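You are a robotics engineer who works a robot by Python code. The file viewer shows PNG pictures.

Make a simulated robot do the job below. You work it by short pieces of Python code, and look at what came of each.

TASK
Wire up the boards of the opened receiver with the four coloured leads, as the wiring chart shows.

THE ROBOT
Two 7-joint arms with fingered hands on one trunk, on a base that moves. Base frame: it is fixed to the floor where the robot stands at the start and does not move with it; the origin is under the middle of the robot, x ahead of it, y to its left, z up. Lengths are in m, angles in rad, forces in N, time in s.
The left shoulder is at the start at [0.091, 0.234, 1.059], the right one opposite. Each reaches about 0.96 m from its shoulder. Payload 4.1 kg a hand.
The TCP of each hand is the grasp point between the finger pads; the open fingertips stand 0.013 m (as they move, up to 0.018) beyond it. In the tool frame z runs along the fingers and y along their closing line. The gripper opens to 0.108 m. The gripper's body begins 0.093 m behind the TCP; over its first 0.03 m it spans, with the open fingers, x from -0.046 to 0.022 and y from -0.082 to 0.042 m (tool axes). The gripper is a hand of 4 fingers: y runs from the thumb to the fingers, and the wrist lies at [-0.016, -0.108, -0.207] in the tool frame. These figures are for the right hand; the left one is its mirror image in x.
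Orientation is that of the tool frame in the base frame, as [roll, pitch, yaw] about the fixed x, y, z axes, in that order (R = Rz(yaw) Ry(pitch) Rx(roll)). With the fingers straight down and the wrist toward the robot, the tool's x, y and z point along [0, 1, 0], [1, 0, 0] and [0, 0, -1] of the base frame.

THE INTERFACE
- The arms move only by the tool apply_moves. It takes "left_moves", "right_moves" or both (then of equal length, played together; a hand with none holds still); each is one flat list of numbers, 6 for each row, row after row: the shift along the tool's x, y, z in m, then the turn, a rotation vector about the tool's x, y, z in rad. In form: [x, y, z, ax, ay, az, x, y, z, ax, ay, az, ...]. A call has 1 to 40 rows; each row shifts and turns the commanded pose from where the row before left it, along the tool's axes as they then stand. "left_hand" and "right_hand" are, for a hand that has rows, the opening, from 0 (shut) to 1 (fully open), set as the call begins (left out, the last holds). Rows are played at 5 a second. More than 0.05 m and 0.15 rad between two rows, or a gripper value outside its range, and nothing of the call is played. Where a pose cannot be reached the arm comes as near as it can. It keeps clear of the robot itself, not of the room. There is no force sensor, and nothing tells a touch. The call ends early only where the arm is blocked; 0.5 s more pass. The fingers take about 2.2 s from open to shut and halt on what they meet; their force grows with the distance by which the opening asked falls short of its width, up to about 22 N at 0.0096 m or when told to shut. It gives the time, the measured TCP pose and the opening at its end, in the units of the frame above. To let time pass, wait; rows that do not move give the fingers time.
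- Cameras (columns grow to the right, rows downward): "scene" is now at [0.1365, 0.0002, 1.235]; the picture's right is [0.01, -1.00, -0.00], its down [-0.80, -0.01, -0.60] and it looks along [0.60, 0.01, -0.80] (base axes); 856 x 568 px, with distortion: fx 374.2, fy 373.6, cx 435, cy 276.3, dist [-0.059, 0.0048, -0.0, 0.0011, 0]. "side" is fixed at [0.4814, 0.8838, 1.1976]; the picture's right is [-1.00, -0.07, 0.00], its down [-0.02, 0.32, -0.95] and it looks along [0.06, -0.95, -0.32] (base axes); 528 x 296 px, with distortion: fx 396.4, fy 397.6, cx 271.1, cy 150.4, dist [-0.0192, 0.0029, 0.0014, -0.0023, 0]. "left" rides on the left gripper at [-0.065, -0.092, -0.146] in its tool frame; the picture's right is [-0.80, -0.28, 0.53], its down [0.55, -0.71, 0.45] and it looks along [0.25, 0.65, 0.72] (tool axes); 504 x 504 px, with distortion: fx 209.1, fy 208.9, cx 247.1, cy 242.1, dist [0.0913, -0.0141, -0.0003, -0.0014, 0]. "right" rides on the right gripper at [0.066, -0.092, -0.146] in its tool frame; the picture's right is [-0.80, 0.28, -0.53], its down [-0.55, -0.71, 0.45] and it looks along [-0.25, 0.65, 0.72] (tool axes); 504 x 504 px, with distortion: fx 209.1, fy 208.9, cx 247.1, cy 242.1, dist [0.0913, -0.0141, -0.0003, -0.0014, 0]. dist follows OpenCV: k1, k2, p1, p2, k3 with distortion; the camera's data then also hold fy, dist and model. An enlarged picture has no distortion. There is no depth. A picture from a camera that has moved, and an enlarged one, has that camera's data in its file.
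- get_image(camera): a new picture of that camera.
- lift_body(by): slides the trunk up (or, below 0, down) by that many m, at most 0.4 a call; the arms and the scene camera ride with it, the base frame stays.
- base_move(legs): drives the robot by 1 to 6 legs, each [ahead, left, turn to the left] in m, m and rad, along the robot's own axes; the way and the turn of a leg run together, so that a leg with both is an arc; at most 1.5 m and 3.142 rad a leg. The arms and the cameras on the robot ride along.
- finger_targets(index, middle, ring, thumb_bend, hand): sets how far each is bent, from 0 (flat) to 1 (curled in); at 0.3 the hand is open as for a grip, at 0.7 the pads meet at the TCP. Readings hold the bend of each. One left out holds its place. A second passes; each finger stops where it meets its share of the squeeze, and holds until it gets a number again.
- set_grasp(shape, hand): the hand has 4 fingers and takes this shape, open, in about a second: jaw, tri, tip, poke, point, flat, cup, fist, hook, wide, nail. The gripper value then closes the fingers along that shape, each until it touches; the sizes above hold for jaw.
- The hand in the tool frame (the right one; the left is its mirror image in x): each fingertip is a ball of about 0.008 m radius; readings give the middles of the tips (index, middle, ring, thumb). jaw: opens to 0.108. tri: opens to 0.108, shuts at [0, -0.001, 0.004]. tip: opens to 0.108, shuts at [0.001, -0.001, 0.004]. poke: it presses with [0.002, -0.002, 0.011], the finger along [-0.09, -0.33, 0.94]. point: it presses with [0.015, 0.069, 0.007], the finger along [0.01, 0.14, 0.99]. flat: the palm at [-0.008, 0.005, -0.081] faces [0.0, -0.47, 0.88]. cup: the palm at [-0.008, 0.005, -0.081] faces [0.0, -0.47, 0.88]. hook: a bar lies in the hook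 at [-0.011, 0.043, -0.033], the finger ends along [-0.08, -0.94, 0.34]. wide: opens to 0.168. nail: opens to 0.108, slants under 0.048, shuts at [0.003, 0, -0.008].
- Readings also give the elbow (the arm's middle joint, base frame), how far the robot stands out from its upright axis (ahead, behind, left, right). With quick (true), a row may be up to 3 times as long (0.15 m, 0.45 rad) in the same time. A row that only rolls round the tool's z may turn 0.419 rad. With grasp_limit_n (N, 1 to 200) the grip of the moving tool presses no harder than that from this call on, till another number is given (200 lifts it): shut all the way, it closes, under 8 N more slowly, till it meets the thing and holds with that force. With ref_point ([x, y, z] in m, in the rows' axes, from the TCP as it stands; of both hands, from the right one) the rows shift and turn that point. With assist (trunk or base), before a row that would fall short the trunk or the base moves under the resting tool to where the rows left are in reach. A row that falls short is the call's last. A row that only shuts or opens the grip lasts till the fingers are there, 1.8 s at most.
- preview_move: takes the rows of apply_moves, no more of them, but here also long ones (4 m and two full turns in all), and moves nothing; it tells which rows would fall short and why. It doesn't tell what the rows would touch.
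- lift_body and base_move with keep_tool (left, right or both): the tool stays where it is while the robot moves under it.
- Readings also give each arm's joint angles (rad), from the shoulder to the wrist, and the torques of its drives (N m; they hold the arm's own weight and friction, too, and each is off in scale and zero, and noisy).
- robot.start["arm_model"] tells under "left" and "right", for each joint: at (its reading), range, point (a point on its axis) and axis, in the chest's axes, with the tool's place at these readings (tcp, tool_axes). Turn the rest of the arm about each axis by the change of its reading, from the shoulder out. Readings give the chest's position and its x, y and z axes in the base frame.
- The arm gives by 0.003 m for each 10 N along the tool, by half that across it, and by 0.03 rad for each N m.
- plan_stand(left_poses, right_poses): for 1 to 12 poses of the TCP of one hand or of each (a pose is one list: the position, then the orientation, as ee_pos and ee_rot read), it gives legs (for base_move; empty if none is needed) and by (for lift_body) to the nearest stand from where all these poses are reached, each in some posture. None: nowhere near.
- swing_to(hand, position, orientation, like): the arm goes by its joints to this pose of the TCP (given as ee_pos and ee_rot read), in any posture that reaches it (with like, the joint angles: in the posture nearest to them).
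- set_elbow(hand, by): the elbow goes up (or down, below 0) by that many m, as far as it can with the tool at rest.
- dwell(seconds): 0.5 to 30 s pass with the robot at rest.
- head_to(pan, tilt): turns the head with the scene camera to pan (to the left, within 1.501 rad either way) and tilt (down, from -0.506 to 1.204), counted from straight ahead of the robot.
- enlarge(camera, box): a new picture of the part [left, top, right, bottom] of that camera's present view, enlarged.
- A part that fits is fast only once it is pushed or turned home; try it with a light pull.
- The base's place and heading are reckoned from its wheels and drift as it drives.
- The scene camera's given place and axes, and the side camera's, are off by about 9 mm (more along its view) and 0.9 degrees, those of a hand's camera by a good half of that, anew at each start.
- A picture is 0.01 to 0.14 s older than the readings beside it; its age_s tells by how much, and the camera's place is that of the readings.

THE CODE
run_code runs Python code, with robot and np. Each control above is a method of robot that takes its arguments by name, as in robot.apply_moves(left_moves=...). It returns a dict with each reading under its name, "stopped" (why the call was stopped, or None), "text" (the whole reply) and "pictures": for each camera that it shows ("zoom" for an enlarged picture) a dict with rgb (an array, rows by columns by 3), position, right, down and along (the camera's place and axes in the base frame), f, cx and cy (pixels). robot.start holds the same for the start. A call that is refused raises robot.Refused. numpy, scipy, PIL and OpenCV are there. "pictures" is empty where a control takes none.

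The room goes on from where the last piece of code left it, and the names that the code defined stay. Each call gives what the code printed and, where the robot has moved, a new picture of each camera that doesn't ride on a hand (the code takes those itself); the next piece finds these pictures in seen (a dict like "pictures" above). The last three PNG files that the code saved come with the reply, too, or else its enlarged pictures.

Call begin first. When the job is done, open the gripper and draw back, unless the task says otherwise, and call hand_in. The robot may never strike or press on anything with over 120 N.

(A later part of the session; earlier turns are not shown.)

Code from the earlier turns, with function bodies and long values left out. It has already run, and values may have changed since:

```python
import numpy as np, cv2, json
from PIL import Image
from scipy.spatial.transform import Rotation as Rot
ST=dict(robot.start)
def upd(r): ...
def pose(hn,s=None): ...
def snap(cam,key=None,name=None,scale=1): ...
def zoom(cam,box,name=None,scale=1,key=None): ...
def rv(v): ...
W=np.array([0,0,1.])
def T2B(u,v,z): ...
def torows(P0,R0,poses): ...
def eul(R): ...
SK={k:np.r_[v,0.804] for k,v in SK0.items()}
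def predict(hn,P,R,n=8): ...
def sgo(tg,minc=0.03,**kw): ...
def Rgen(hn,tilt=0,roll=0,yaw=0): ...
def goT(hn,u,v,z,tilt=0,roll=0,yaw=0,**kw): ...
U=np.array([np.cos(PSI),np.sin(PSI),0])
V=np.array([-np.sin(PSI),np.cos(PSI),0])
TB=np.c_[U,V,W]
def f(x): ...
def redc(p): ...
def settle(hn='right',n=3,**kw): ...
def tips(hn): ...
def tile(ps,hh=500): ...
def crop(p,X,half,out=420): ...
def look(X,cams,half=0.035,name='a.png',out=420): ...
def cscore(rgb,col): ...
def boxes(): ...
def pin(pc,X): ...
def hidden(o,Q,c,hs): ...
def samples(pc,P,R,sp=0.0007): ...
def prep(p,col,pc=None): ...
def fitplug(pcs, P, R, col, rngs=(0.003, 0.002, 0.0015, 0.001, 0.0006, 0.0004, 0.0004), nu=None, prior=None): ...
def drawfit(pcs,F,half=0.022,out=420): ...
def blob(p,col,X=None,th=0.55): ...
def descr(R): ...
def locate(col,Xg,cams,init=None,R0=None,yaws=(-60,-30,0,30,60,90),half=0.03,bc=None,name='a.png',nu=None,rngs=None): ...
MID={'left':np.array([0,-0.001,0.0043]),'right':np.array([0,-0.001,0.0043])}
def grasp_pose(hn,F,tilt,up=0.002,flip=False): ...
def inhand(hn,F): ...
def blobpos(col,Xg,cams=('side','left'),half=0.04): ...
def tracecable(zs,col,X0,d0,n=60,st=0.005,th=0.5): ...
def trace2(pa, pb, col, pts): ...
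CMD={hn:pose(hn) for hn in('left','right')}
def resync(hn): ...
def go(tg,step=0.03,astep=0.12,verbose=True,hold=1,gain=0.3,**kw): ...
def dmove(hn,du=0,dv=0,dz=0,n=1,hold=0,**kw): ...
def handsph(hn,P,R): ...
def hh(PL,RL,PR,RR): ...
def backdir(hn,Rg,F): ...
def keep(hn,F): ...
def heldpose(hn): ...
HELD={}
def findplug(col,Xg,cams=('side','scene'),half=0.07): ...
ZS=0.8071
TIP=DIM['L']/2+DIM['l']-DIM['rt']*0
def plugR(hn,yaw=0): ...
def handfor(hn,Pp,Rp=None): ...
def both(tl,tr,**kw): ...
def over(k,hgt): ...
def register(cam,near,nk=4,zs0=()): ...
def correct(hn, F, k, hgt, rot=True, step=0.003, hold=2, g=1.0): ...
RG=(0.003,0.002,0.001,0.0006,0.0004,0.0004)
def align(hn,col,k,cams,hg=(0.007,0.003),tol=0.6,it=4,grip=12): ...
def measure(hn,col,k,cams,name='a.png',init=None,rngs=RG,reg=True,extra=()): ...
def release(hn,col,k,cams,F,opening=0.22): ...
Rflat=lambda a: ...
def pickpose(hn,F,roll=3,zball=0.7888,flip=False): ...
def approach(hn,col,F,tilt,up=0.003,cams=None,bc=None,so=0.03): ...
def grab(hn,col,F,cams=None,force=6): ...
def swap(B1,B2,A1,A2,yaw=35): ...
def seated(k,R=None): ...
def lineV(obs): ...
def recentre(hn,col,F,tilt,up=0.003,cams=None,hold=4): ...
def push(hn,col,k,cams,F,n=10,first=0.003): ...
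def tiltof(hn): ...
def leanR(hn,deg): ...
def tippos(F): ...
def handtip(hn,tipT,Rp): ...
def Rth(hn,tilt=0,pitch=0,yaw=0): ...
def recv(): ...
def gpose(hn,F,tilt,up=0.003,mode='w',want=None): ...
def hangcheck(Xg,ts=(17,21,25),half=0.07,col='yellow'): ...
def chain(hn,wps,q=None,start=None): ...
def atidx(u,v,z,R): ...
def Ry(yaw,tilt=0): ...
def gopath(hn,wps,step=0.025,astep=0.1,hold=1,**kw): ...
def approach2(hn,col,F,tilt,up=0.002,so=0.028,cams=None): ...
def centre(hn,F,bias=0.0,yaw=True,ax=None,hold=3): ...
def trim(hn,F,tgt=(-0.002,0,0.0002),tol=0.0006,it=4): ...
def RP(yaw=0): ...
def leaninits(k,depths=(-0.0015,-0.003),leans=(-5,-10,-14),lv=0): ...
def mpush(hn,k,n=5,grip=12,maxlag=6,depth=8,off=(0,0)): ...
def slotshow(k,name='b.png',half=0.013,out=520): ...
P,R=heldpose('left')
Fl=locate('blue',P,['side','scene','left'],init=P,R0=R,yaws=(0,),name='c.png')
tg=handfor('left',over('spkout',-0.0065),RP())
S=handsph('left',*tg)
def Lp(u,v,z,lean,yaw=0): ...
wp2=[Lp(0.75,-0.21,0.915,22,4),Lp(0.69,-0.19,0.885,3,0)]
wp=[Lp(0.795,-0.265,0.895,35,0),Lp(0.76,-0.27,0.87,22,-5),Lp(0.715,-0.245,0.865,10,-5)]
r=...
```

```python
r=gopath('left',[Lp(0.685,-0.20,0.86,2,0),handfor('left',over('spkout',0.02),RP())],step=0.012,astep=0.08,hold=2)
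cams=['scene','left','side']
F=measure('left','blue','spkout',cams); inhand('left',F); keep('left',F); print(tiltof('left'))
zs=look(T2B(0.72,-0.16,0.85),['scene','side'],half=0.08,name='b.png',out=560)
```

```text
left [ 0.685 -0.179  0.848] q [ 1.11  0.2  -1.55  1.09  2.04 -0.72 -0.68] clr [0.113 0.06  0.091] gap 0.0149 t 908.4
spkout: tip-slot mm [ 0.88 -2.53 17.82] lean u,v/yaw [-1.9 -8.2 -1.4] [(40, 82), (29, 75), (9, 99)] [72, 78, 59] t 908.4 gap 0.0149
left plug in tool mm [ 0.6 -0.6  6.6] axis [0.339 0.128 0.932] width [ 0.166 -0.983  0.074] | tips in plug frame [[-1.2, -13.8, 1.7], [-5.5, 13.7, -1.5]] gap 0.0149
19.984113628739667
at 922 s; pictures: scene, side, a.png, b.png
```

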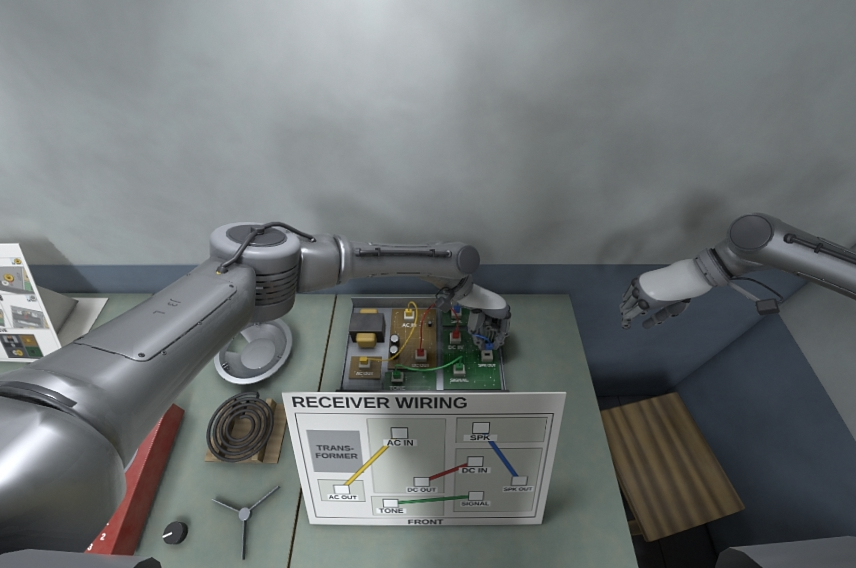

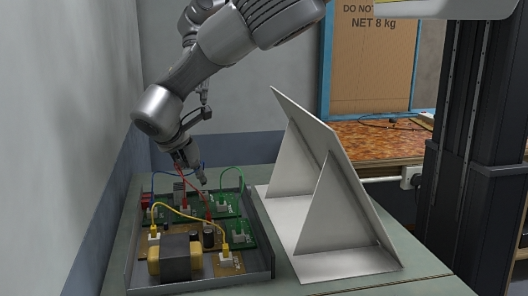

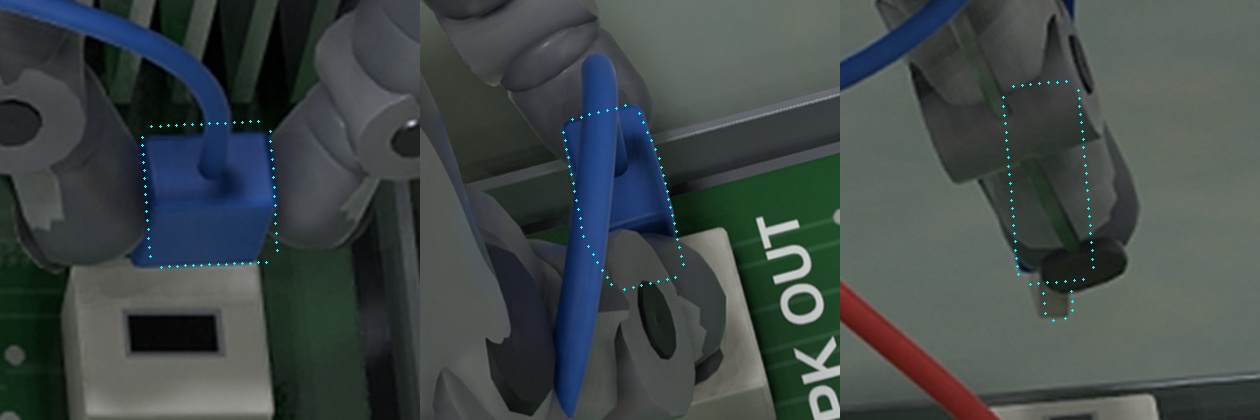

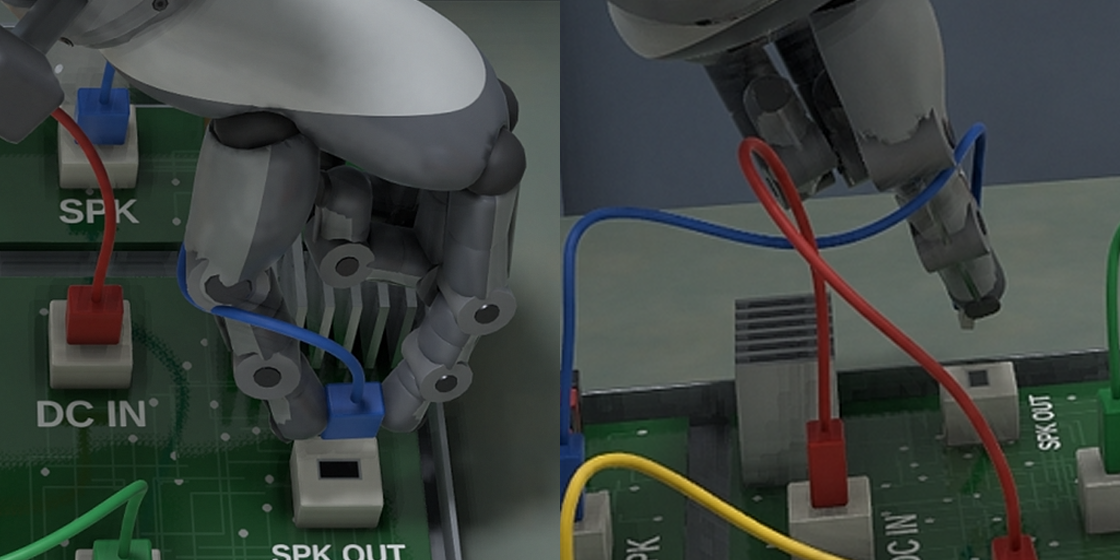

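```python
Rh=Rot.from_matrix(np.array([[0.387,0.07,0.92],[-0.008,-0.997,0.075],[0.922,-0.04,-0.385]])).as_matrix(); HELD['left']=(np.array([0.0003,-0.0007,0.0056]),Rh)
P,R=heldpose('left'); print(descr(R))
ex=[(P+du*U,rv(U*np.radians(lv))@rv(V*np.radians(-lu))@R) for lu,lv,du in ((4,0,0),(8,0,0),(4,3,0),(4,0,0.001))]
F=measure('left','blue','spkout',cams,extra=ex,rngs=RG[1:]); inhand('left',F)
```

```text
axis [ 0.001 -0.002 -1.   ] width [-0.024  1.    -0.002] yaw 1.4
spkout: tip-slot mm [ 3.31 -2.21 18.04] lean u,v/yaw [ 5.9 -7.3 -1. ] [(61, 78), (16, 77), (4, 98)] [81, 79, 76, 77, 49, 67, 79] t 908.4 gap 0.0149
left plug in tool mm [ 0.7 -0.7  6.4] axis [0.464 0.126 0.877] width [ 0.153 -0.986  0.061] | tips in plug frame [[-1.0, -13.8, 1.6], [-5.2, 13.8, -0.9]] gap 0.0149
at 935 s; pictures: a.png
```

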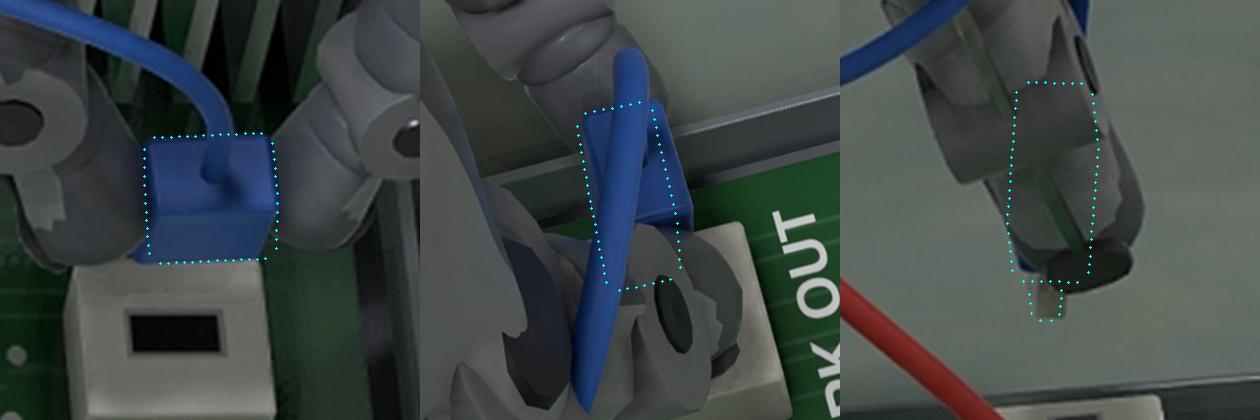

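```python
Rm=rv(W*np.radians(1))@rv(V*np.radians(-9))@RP(); tipm=SK['spkout']+T2B(0.0031,0.0008,0); tipm[2]=ZS+0.0194
Fm=dict(P=tipm-Rm[:,0]*TIP,R=Rm); inhand('left',Fm); keep('left',Fm); print(tiltof('left'))
Rt=rv(V*np.radians(-4))@RP(); tg=handfor('left',np.r_[SK['spkout'][:2],ZS+0.004]-Rt[:,0]*TIP,Rt)
r=sgo({'left':tg},step=0.005,astep=0.04,hold=3,left_hand=0,grasp_limit_n=8)
slotshow('spkout'); zs=look(T2B(0.71,-0.185,0.83),['scene','side'],half=0.04,name='a.png',out=520)
```

```text
left plug in tool mm [-0.8 -1.6  5.5] axis [0.525 0.003 0.851] width [ 0.074 -0.996 -0.042] | tips in plug frame [[-1.2, -14.4, 2.4], [-1.9, 13.5, 0.5]] gap 0.0149
31.658076668404536
left err [-0.1  0.3 -1.2] [ 0.1 -0.2 -0.2] clr [0.089 0.044 0.07 ] q [ 1.06  0.09 -1.44  0.83  2.09 -0.91 -0.83] gap 0.012 t 941.4
at 942 s; pictures: scene, side, b.png, a.png
```

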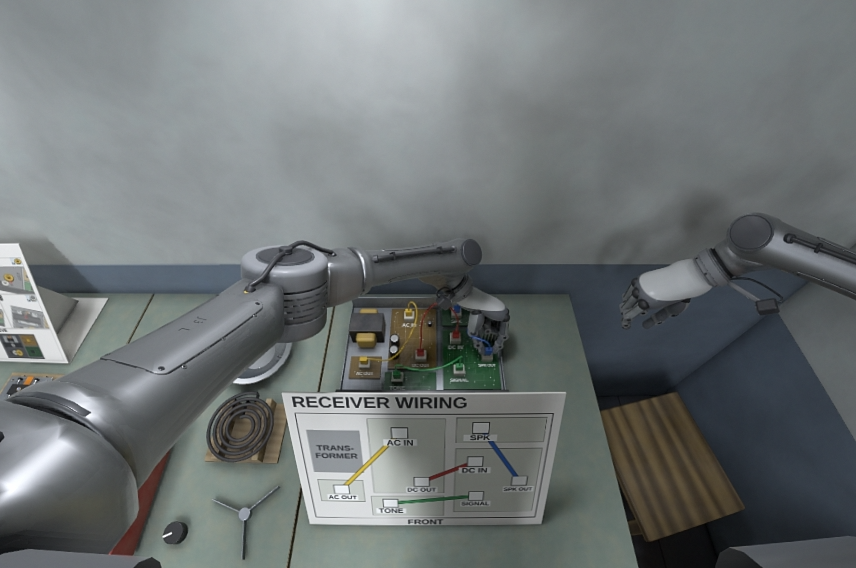

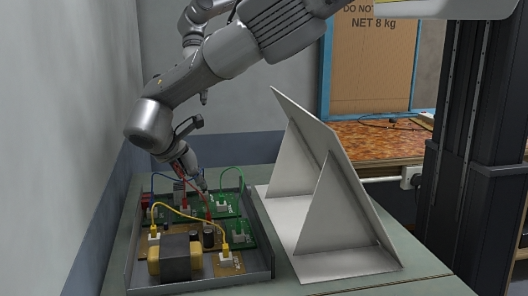

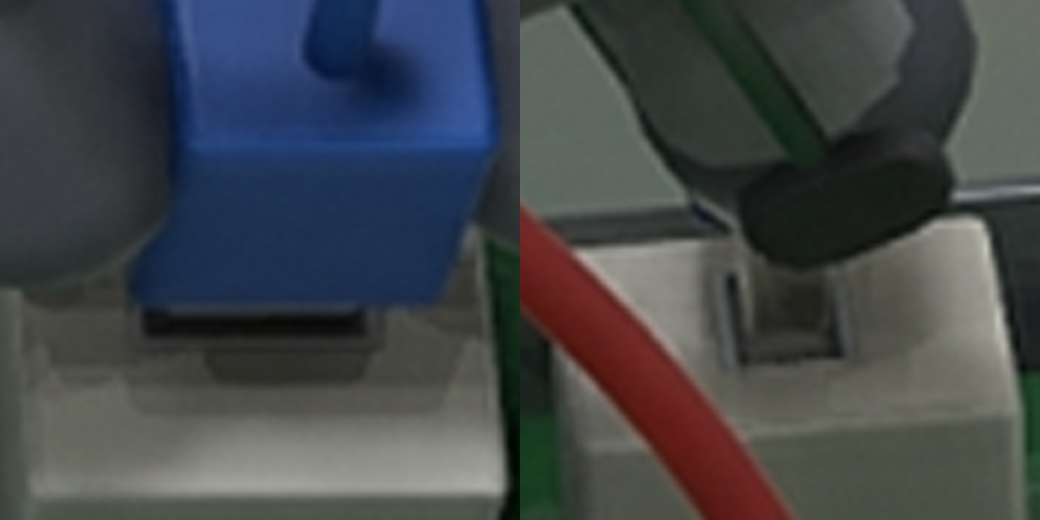

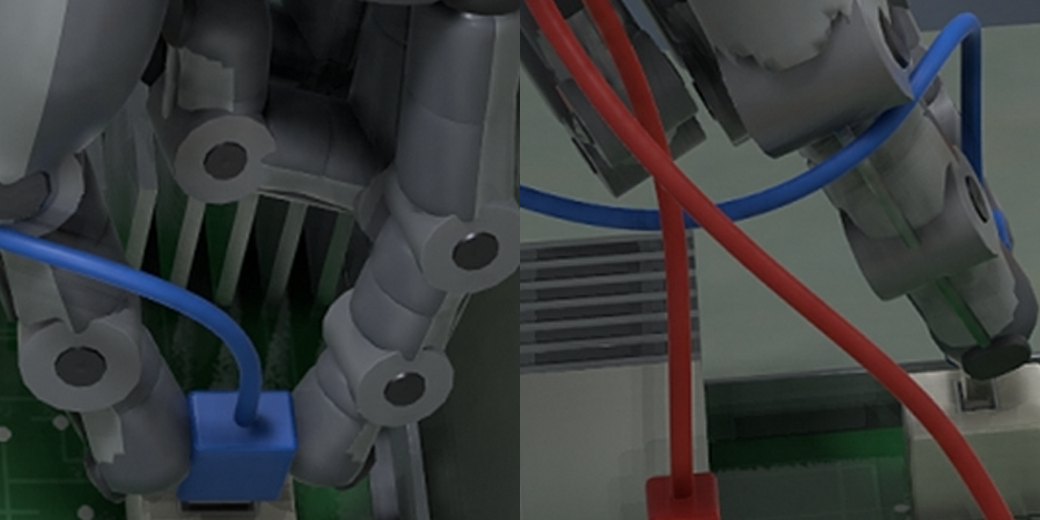

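```python
p0=pose('left')[0]
dmove('left',0,0,-0.0022,n=1,hold=2); print((pose('left')[0]-p0)@TB*1000,(pose('left')[0]-CMD['left'][0])@TB*1000)
mpush('left','spkout',n=4,depth=5,off=(1.0,0),maxlag=4.5,grip=12)
zs=look(T2B(0.71,-0.185,0.83),['scene','side'],half=0.04,name='a.png',out=520); print((pose('left')[0]-p0)@TB*1000)
```

```text
[ 1.0969  0.4967 -2.1   ] [ 1.0496  0.6883 -0.7305]
moved [ 0.9 -0.3 -1.3] lag [ 1.6  0.8 -0. ] dq [-1.2 -1.2 -0.7  0.4 -0.2] 0.0105
moved [ 0.7 -1.3 -1.7] lag [ 1.5 -0.4  1.6] dq [-2.1 -0.3 -0.8 -0.5 -0.2] 0.0116
moved [ 1.6  0.3 -3.1] lag [2.4 0.3 2.2] dq [-3.  -0.3 -1.6 -0.4 -0.5] 0.0108
moved [ 0.6 -0.1 -6.7] lag [2.  0.1 0.6] dq [-3.  -1.1 -1.  -0.7 -0.3] 0.0113
[ 1.9138  0.7664 -8.8   ]
at 947 s; pictures: scene, side, b.png, a.png
```

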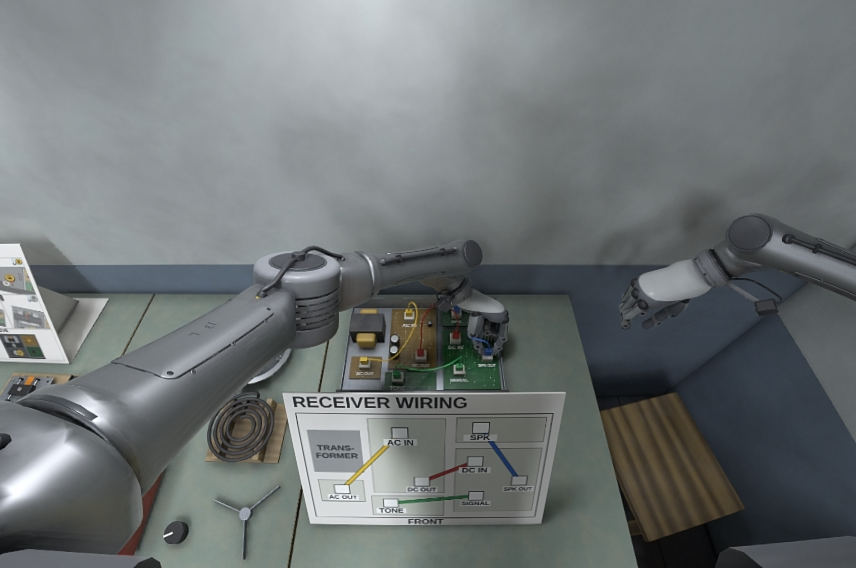

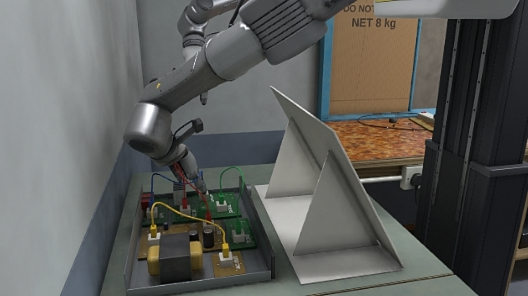

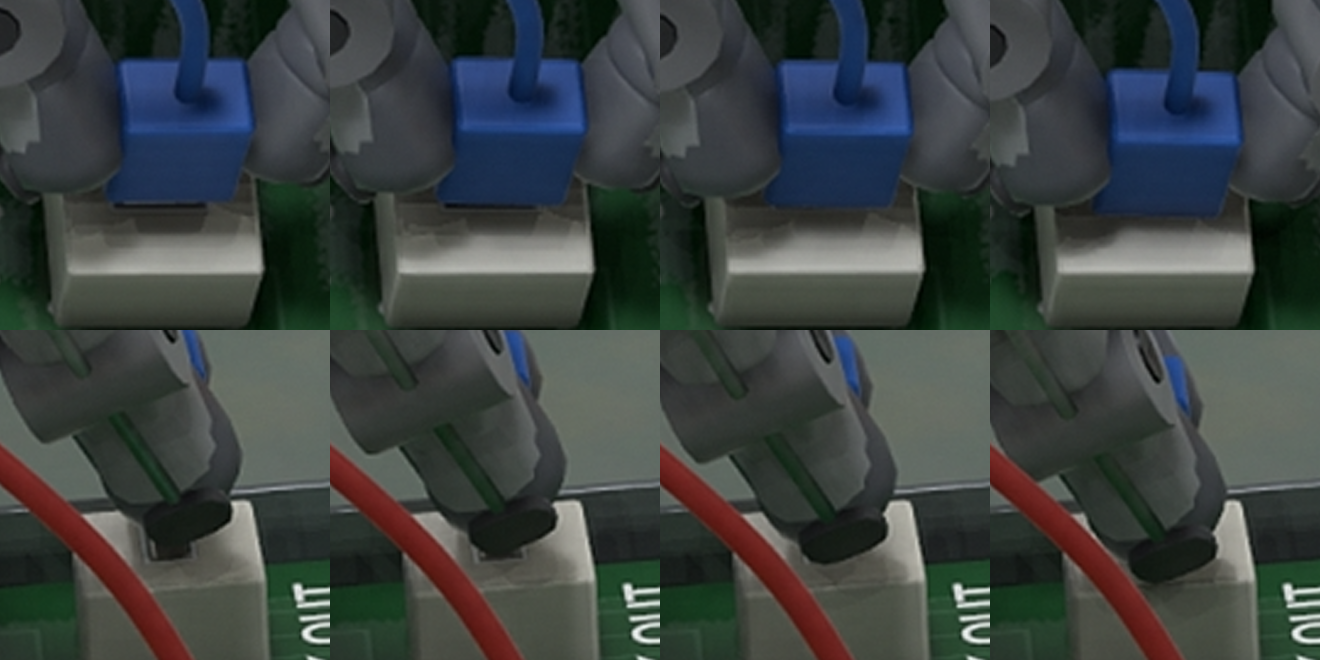

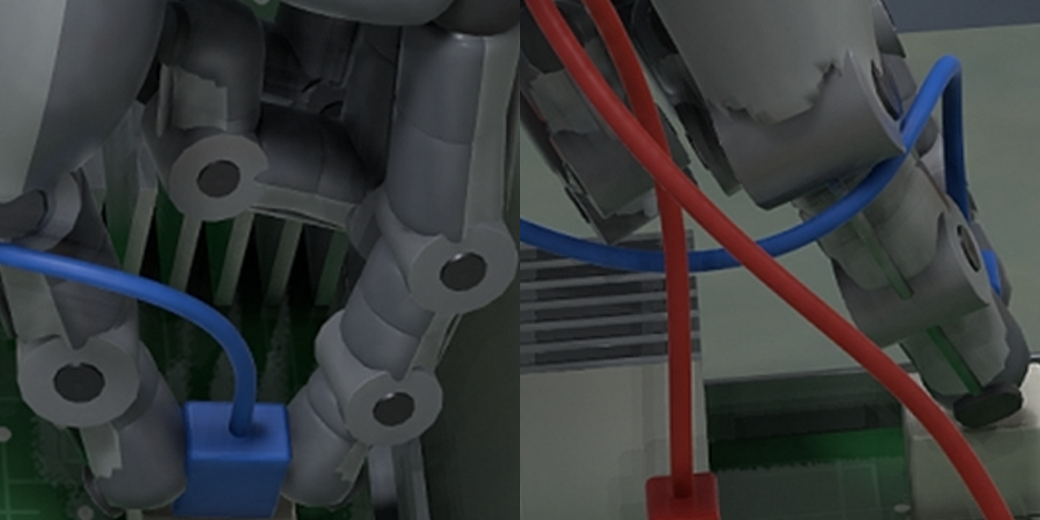

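```python
lag=(pose('left')[0]-CMD['left'][0])@TB
dmove('left',lag[0]*0.7,lag[1]*0.7,lag[2],n=1,hold=0,left_hand=0,grasp_limit_n=2)
settle('left',2,left_hand=0.23,grasp_limit_n=200)
Ps=np.r_[SK['spkout'][:2],ZS+TIP-0.005]; Rg=Rgen('left',12)
r=sgo({'left':(Ps+W*0.016-Rg@MID['left'],Rg)},step=0.004,astep=0.05,hold=3)
F=measure('left','blue','spkout',cams,init=(Ps,RP()),rngs=RG[1:]); inhand('left',F); slotshow('spkout',half=0.018)
```

```text
left err [ 0.5 -0.9 -0.2] [ 0.2 -0.1 -0.4] clr [0.125 0.085 0.089] q [ 1.17  0.22 -1.7   1.22  1.92 -0.54 -0.64] gap 0.0237 t 952.6
spkout: tip-slot mm [-0.17 -0.28 -5.51] lean u,v/yaw [-6.  -1.2  0.2] [(62, 99), (43, 82), (27, 98)] [132, 122, 127, 88, 113] t 952.6 gap 0.0237
left plug in tool mm [ 3.9 -1.9 20.1] axis [0.103 0.026 0.994] width [-0.004 -1.     0.026] | tips in plug frame [[-16.0, -22.1, -2.6], [-17.3, 18.6, -1.0]] gap 0.0237
at 953 s; pictures: scene, side, a.png, b.png
```

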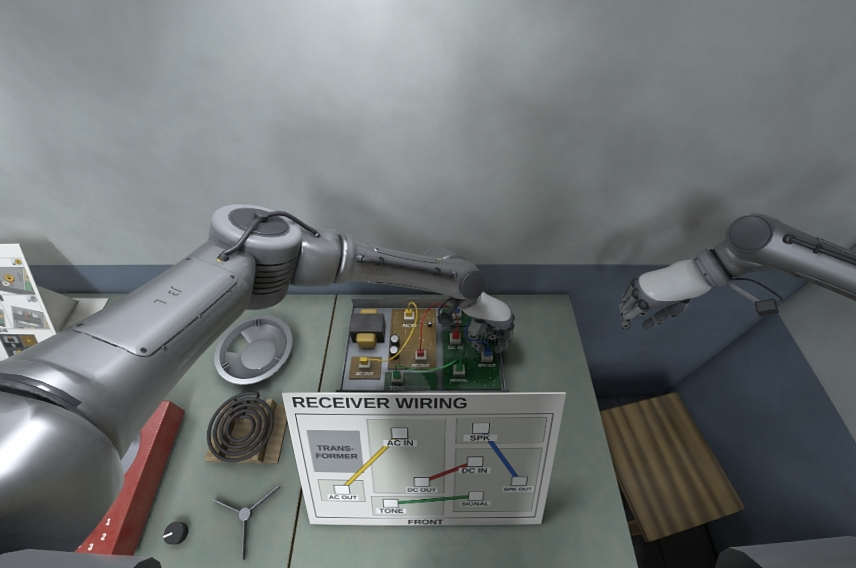

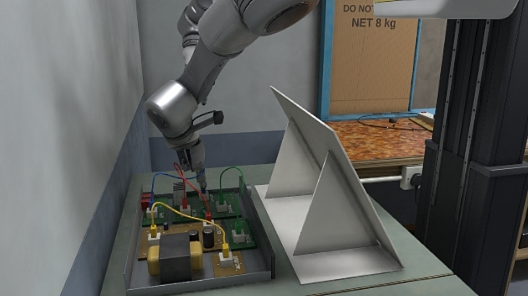

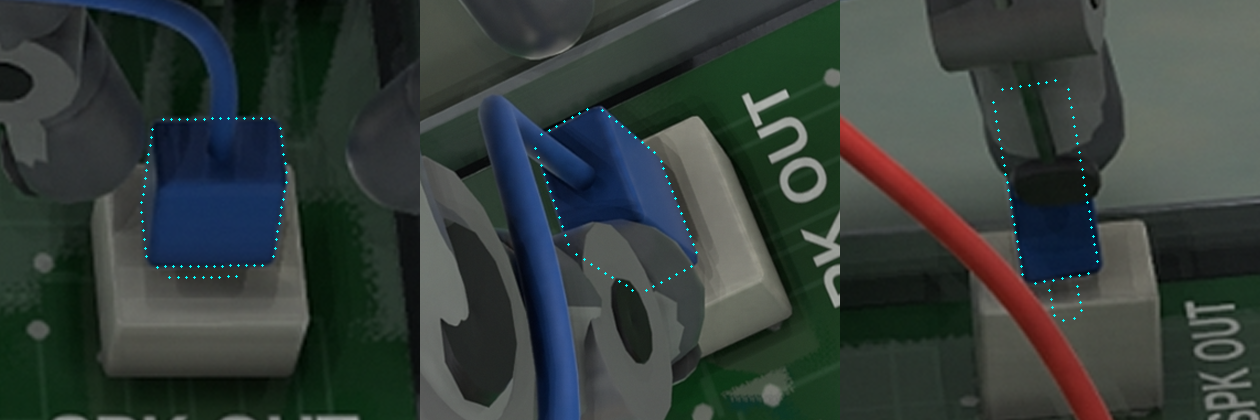

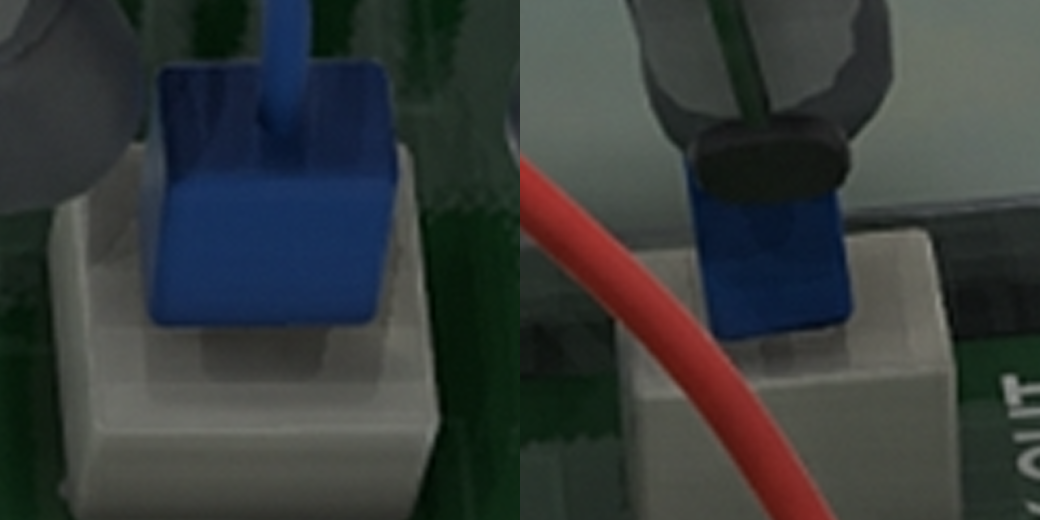

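```python
go({'left':(F['P']-F['R'][:,0]*0.0045-Rg@MID['left'],Rg)},step=0.004,hold=3)
trim('left',F,tgt=(-0.004,0,0.0003),tol=0.0006,it=3)
settle('left',1,left_hand=0,grasp_limit_n=15); settle('left',1); inhand('left',F)
p0=pose('left')[0]
dmove('left',-0.0017,0,-0.0005,n=1,hold=2); print((pose('left')[0]-p0)@TB*1000,(pose('left')[0]-CMD['left'][0])@TB*1000)
mv=(pose('left')[0]-p0)@TB*1000
mpush('left','spkout',n=4,depth=3.5,off=(-2.0-mv[0],-0.3-mv[1]),maxlag=4.2,grip=15); print((pose('left')[0]-p0)@TB*1000)
```

```text
left err [ 0.8 -0.1 -0.7] [ 0.2 -0.1 -0.4] clr [0.113 0.083 0.076] q [ 1.13  0.2  -1.68  1.16  1.92 -0.56 -0.69] gap 0.0237 t 954.1
  off [-4.4 -0.6  1.9]
  off [-2.8  0.4  1.3]
  off [-4.  -0.7 -1.3]
  off [-6.5  0.9  1.1]
left plug in tool mm [-0.1  0.1 10.2] axis [0.103 0.024 0.994] width [-0.003 -1.     0.024] | tips in plug frame [[-5.2, -10.7, -1.9], [-7.9, 15.2, 0.4]] gap 0.008
[-2.3913 -0.618  -0.6   ] [ 0.1956 -0.1957  0.8523]
moved [ 0.4  0.1 -0.5] lag [ 0.6 -0.3  2.4] dq [-1.3  0.5 -1.7 -0.7 -0.2] 0.0084
moved [-0.1 -0.9 -2.8] lag [ 0.3 -1.4  2.1] dq [-2.2  0.5 -1.9 -0.7 -0.3] 0.0084
moved [ 0.5 -0.4 -1.9] lag [ 0.8 -1.7  5. ] dq [-3.1  0.  -2.3 -1.7 -0.3] 0.0085
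[-1.848  -0.8916 -2.5   ]
at 964 s; pictures: scene, side, b.png
```

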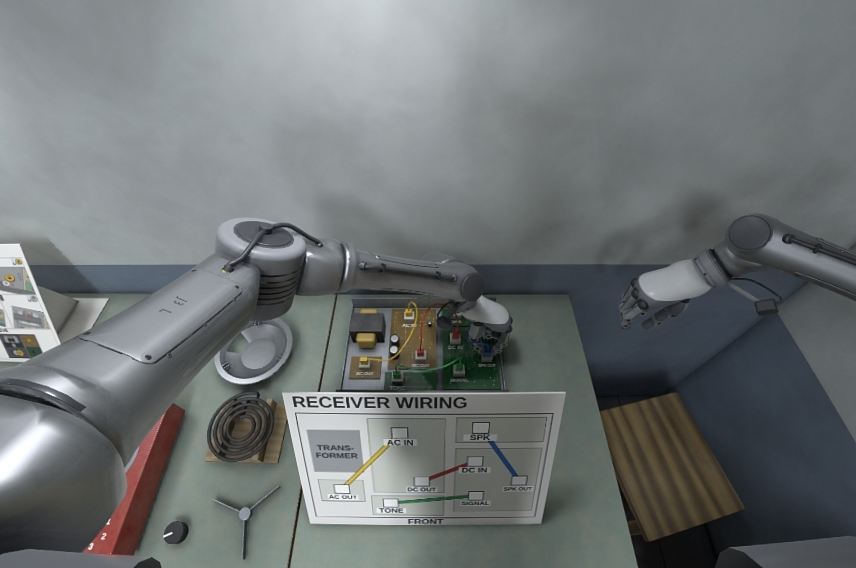

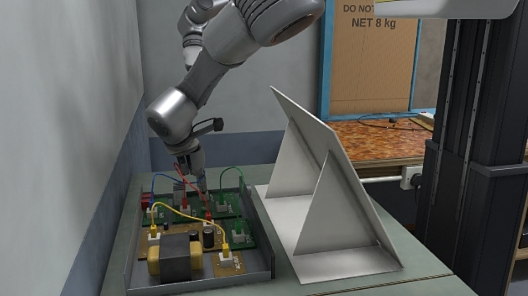

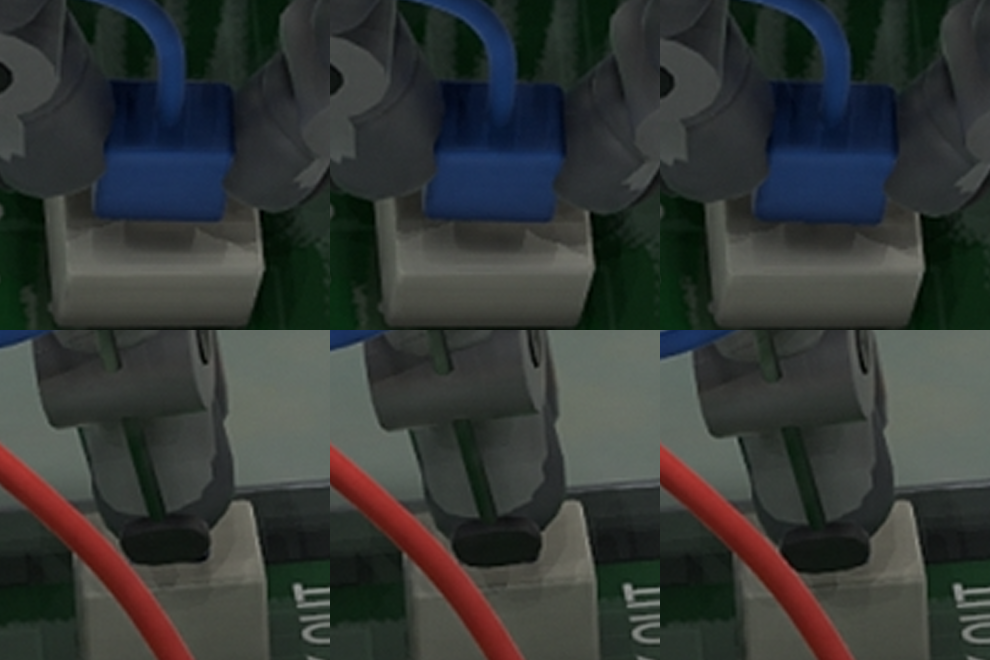

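```python
tq0=np.array(ST['left_joint torques']); p0=pose('left')[0]
dmove('left',-0.0003,0,-0.0015,n=1,hold=2); print((pose('left')[0]-p0)@TB*1000,(pose('left')[0]-CMD['left'][0])@TB*1000,(np.array(ST['left_joint torques'])-tq0).round(1))
lag=(pose('left')[0]-CMD['left'][0])@TB
dmove('left',lag[0]*0.7,lag[1]*0.7,lag[2]-0.001,n=2,hold=1)
settle('left',2,left_hand=0,grasp_limit_n=2)
dmove('left',0,0,0.0025,n=2,hold=2)
settle('left',2,left_hand=0.22,grasp_limit_n=200)
dmove('left',0.004,-0.002,0.03,n=3,hold=1)
F=measure('left','blue','spkout',['scene','side'],init=(seated('spkout')[0],RP()),rngs=RG[1:]); 
zs=look(T2B(0.72,-0.16,0.86),['scene','side'],half=0.08,name='b.png',out=560)
```

```text
[ 0.1846  0.2568 -0.2   ] [ 1.2573 -1.4728  6.2523] [-1.4  1.  -1.2 -0.5 -0.1 -0.3 -0.1]
spkout: tip-slot mm [-0.19  0.61 -3.71] lean u,v/yaw [ 0.4 -0.6 -0.2] [(66, 83), (53, 99)] [118, 118, 118, 119, 117] t 970.1 gap 0.022
at 970 s; pictures: scene, side, a.png, b.png
```

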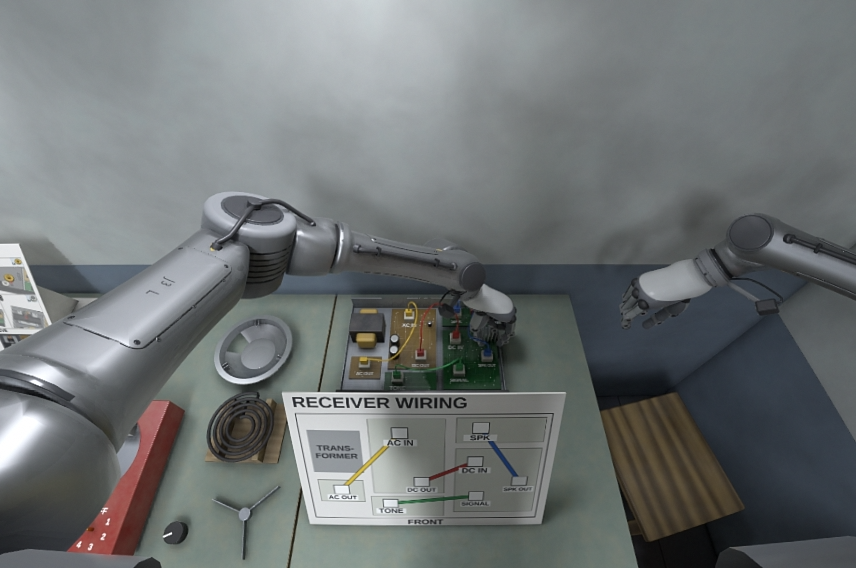

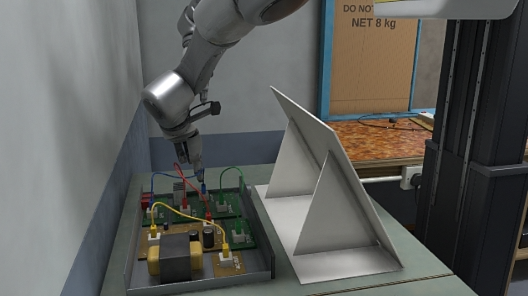

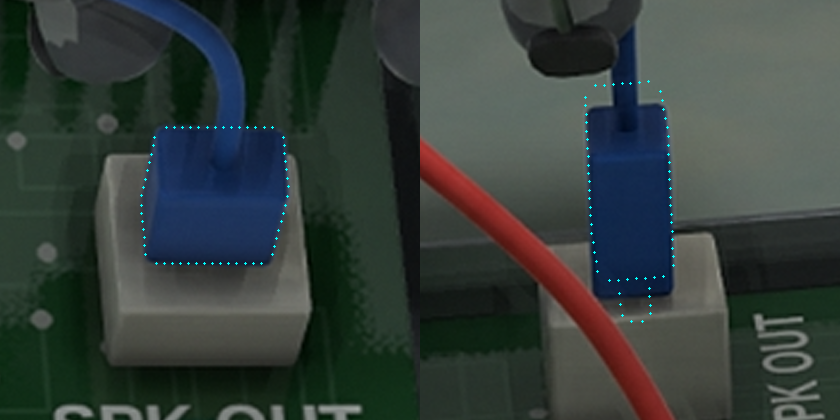

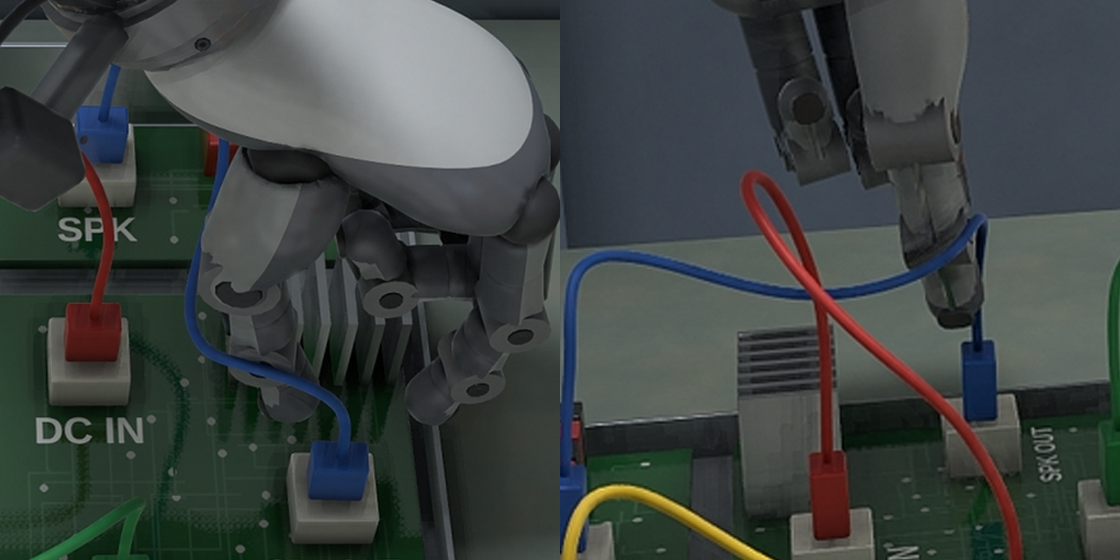

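```python
P,R=CMD['left']
r=gopath('left',[(P+T2B(0.006,-0.008,0.05),R),(P+T2B(0.0,0.0,0.13),R),(T2B(0.68,0.02,1.04),Rgen('left',8)),(T2B(0.66,0.30,1.08),Rgen('left',5))],step=0.025)
def seatcheck():
    ims=[]
    for col,k in (('blue','spk'),('blue','spkout'),('yellow','acout'),('yellow','acin'),('red','dcout'),('red','dcin'),('green','tone'),('green','signal')):
        Ps=seated(k)[0]
        F=measure('left',col,k,['scene','side'],init=(Ps,RP()),rngs=RG[2:],reg=False,extra=[(Ps-W*0.001,RP()),(Ps-W*0.002,RP())]); ims.append(np.array(Image.open('a.png').resize((700,350))))
    Image.fromarray(np.vstack([np.hstack(ims[i:i+2]) for i in (0,2,4,6)])).save('a.png')
seatcheck()
```

```text
left [0.659 0.303 1.077] q [ 1.24  1.47 -1.54  1.89  2.31 -0.92 -1.26] clr [0.188 0.135 0.329] gap 0.022 t 976.8
spk: tip-slot mm [ 0.23  0.32 -6.35] lean u,v/yaw [ 1.6  2.9 -1.5] [(66, 96), (54, 101)] [113, 111, 111, 120, 117, 65, 117] t 976.8 gap 0.022
spkout: tip-slot mm [ 0.03  0.47 -6.4 ] lean u,v/yaw [ 0.9 -0.4  0.2] [(59, 81), (68, 100)] [124, 127, 109, 126, 119, 104, 110] t 976.8 gap 0.022
acout: tip-slot mm [-0.73 -0.32 -6.63] lean u,v/yaw [-1.4 -0.4 -1.8] [(79, 82), (63, 99)] [142, 114, 112, 140, 82, 113, 106] t 976.8 gap 0.022
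acin: tip-slot mm [-0.45 -0.02 -6.49] lean u,v/yaw [-1.1 -0.7 -2.8] [(73, 99), (60, 102)] [121, 133, 130, 122, 108, 123, 124] t 976.8 gap 0.022
dcout: tip-slot mm [-0.85 -0.08 -6.46] lean u,v/yaw [-1.5 -1.4  2.3] [(72, 82), (39, 100)] [111, 106, 108, 106, 95, 97, 107] t 976.8 gap 0.022
dcin: tip-slot mm [-0.67  0.06 -6.67] lean u,v/yaw [-2.2  1.3 -0.3] [(79, 95), (48, 101)] [121, 127, 122, 125, 112, 110, 121] t 976.8 gap 0.022
tone: tip-slot mm [-0.76 -0.38 -6.54] lean u,v/yaw [-1.7 -1.3  0.8] [(76, 82), (37, 98)] [112, 93, 91, 113, 104, 100, 92] t 976.8 gap 0.022
signal: tip-slot mm [-0.48  0.47 -6.57] lean u,v/yaw [-0.6  0.5  1.9] [(72, 80), (43, 98)] [113, 115, 98, 114, 105, 105, 95] t 976.8 gap 0.022
at 977 s; pictures: scene, side, a.png
```

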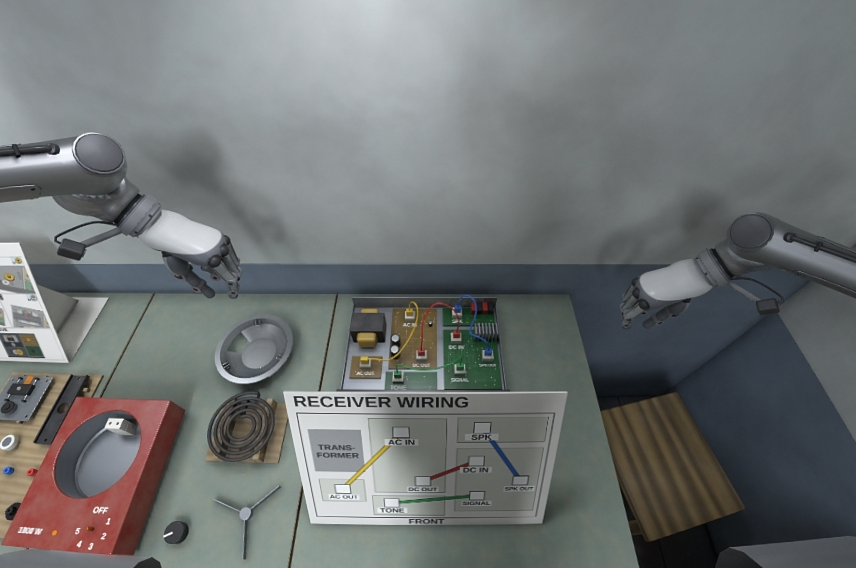

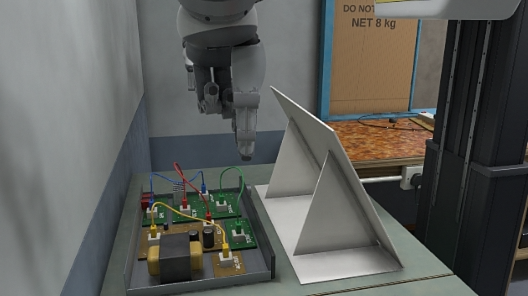

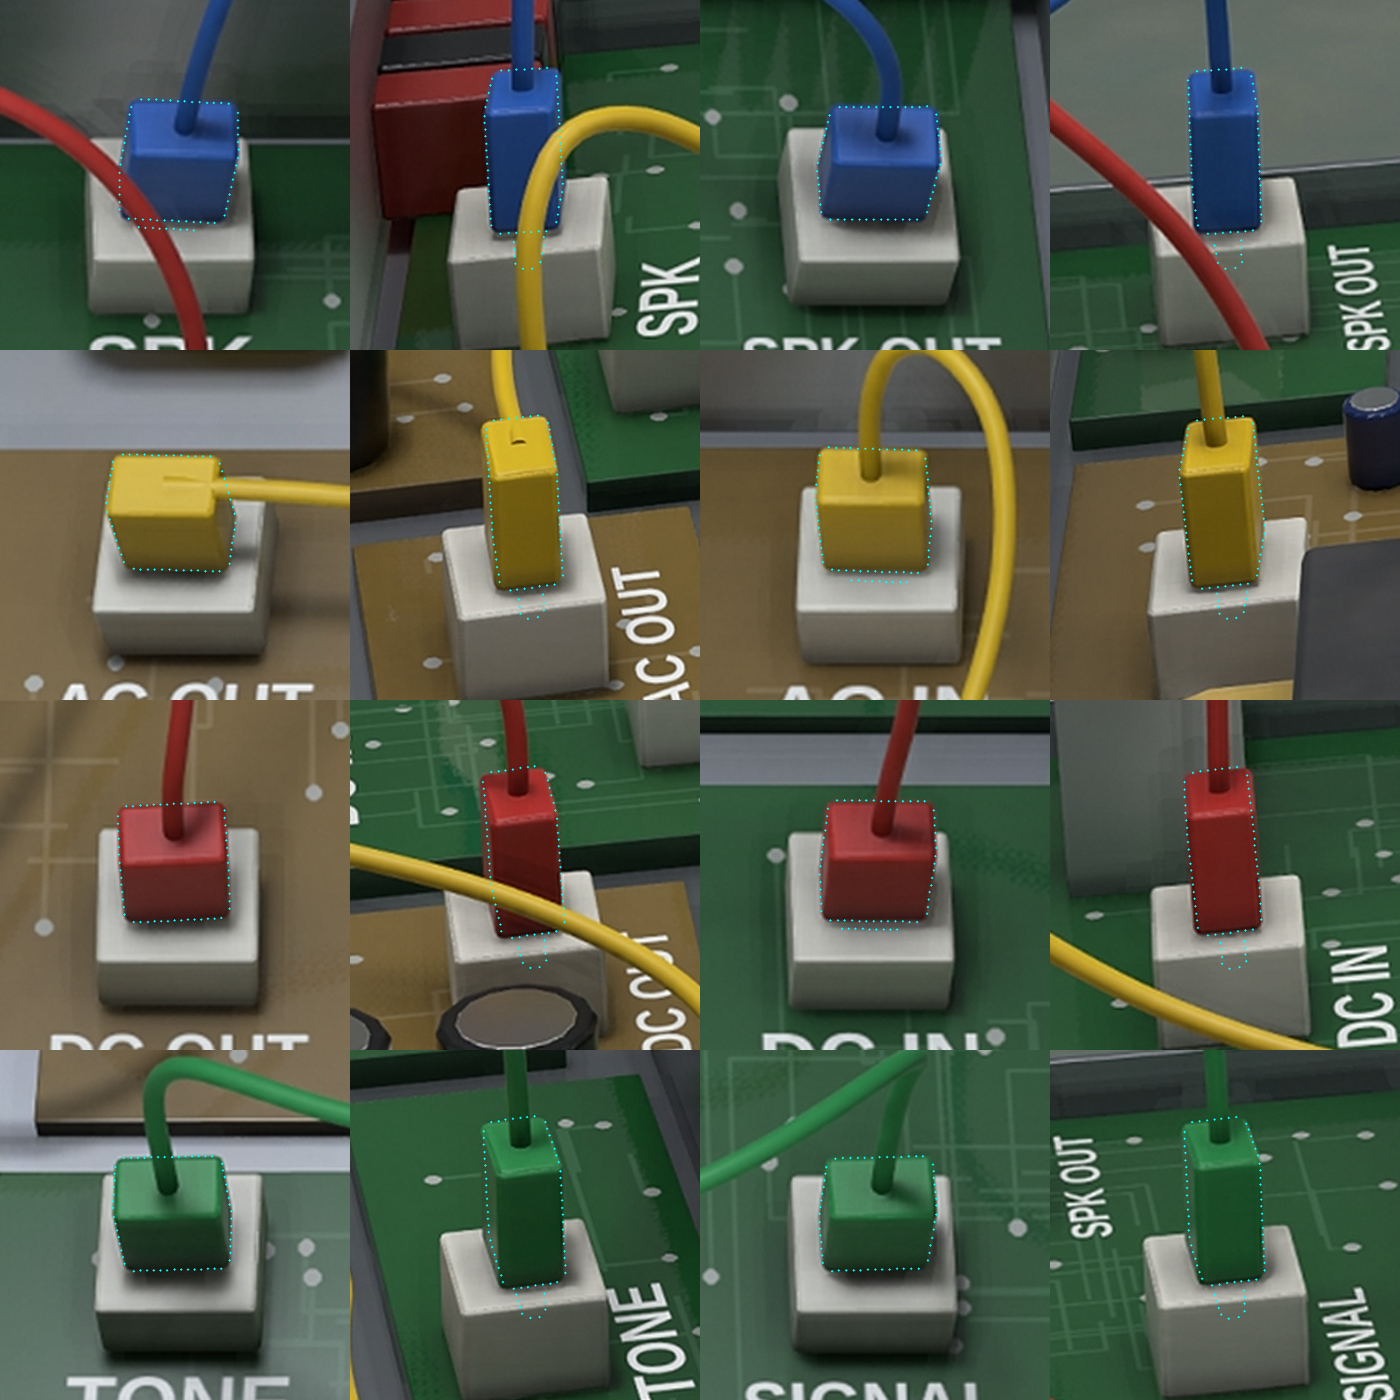

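```python
r=sgo({'left':(T2B(0.60,0.36,1.12),Rgen('left',5)),'right':(T2B(0.60,-0.47,1.03),Rgen('right',3))},left_hand=1,right_hand=1,grasp_limit_n=200,hold=8)
upd(robot.dwell(seconds=3))
z=zoom('scene',[265,280,585,535],name='b.png')
s0=robot.start['pictures']['side']['rgb']; s1=snap('side')['rgb']
d=np.clip(np.abs(s0.astype(int)-s1.astype(int)).max(2)*3,0,255).astype(np.uint8)
Image.fromarray(np.hstack([s0,s1,np.dstack([d]*3)])).save('c.png')
seatcheck()
Image.fromarray(np.hstack([robot.start['pictures']['scene']['rgb'],snap('scene')['rgb']])).save('a.png')
```

```text
left err [ 0.3  1.  -1.3] [-0.1 -0.  -0.1] clr [0.206 0.194 0.369] q [ 1.23  1.69 -1.52  1.98  2.38 -1.01 -1.37] gap 0.1004 t 979.9
right err [-3.2  1.1  0.4] [-0.2  0.1 -0.1] clr [0.185 0.203 0.28 ] q [ 0.42  1.54 -0.76  1.98  2.09 -1.   -1.27] gap 0.1035 t 979.9
spk: tip-slot mm [ 0.32  0.33 -6.37] lean u,v/yaw [ 1.6  3.  -0.7] [(64, 95), (56, 101)] [112, 109, 105, 114, 120, 56, 107] t 983.2 gap 0.1004
spkout: tip-slot mm [ 0.08  0.49 -6.42] lean u,v/yaw [ 1.  -0.4  0.2] [(54, 80), (71, 100)] [125, 125, 107, 125, 122, 109, 108] t 983.2 gap 0.1004
acout: tip-slot mm [-0.73 -0.3  -6.63] lean u,v/yaw [-1.4 -0.4 -1.8] [(77, 82), (66, 99)] [143, 142, 103, 141, 77, 103, 108] t 983.2 gap 0.1004
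acin: tip-slot mm [-0.07  0.09 -6.46] lean u,v/yaw [ 0.2 -0.6 -3.9] [(58, 97), (72, 102)] [125, 126, 130, 127, 116, 119, 125] t 983.2 gap 0.1004
dcout: tip-slot mm [-1.2  -0.06 -6.49] lean u,v/yaw [-1.9 -1.3  1.2] [(78, 82), (49, 99)] [127, 110, 112, 111, 98, 93, 111] t 983.2 gap 0.1004
dcin: tip-slot mm [-0.75  0.1  -6.68] lean u,v/yaw [-2.3  1.4 -0.5] [(76, 95), (50, 100)] [124, 126, 122, 106, 104, 119, 113] t 983.2 gap 0.1004
tone: tip-slot mm [-0.46 -0.28 -6.52] lean u,v/yaw [-0.9 -1.2  1.1] [(71, 82), (43, 98)] [113, 108, 86, 114, 101, 99, 86] t 983.2 gap 0.1004
signal: tip-slot mm [-0.05  0.37 -6.65] lean u,v/yaw [0.1 0.4 3.8] [(57, 80), (52, 98)] [100, 109, 85, 105, 105, 102, 93] t 983.2 gap 0.1004
at 1013 s; pictures: scene, side, b.png, c.png, a.png
```

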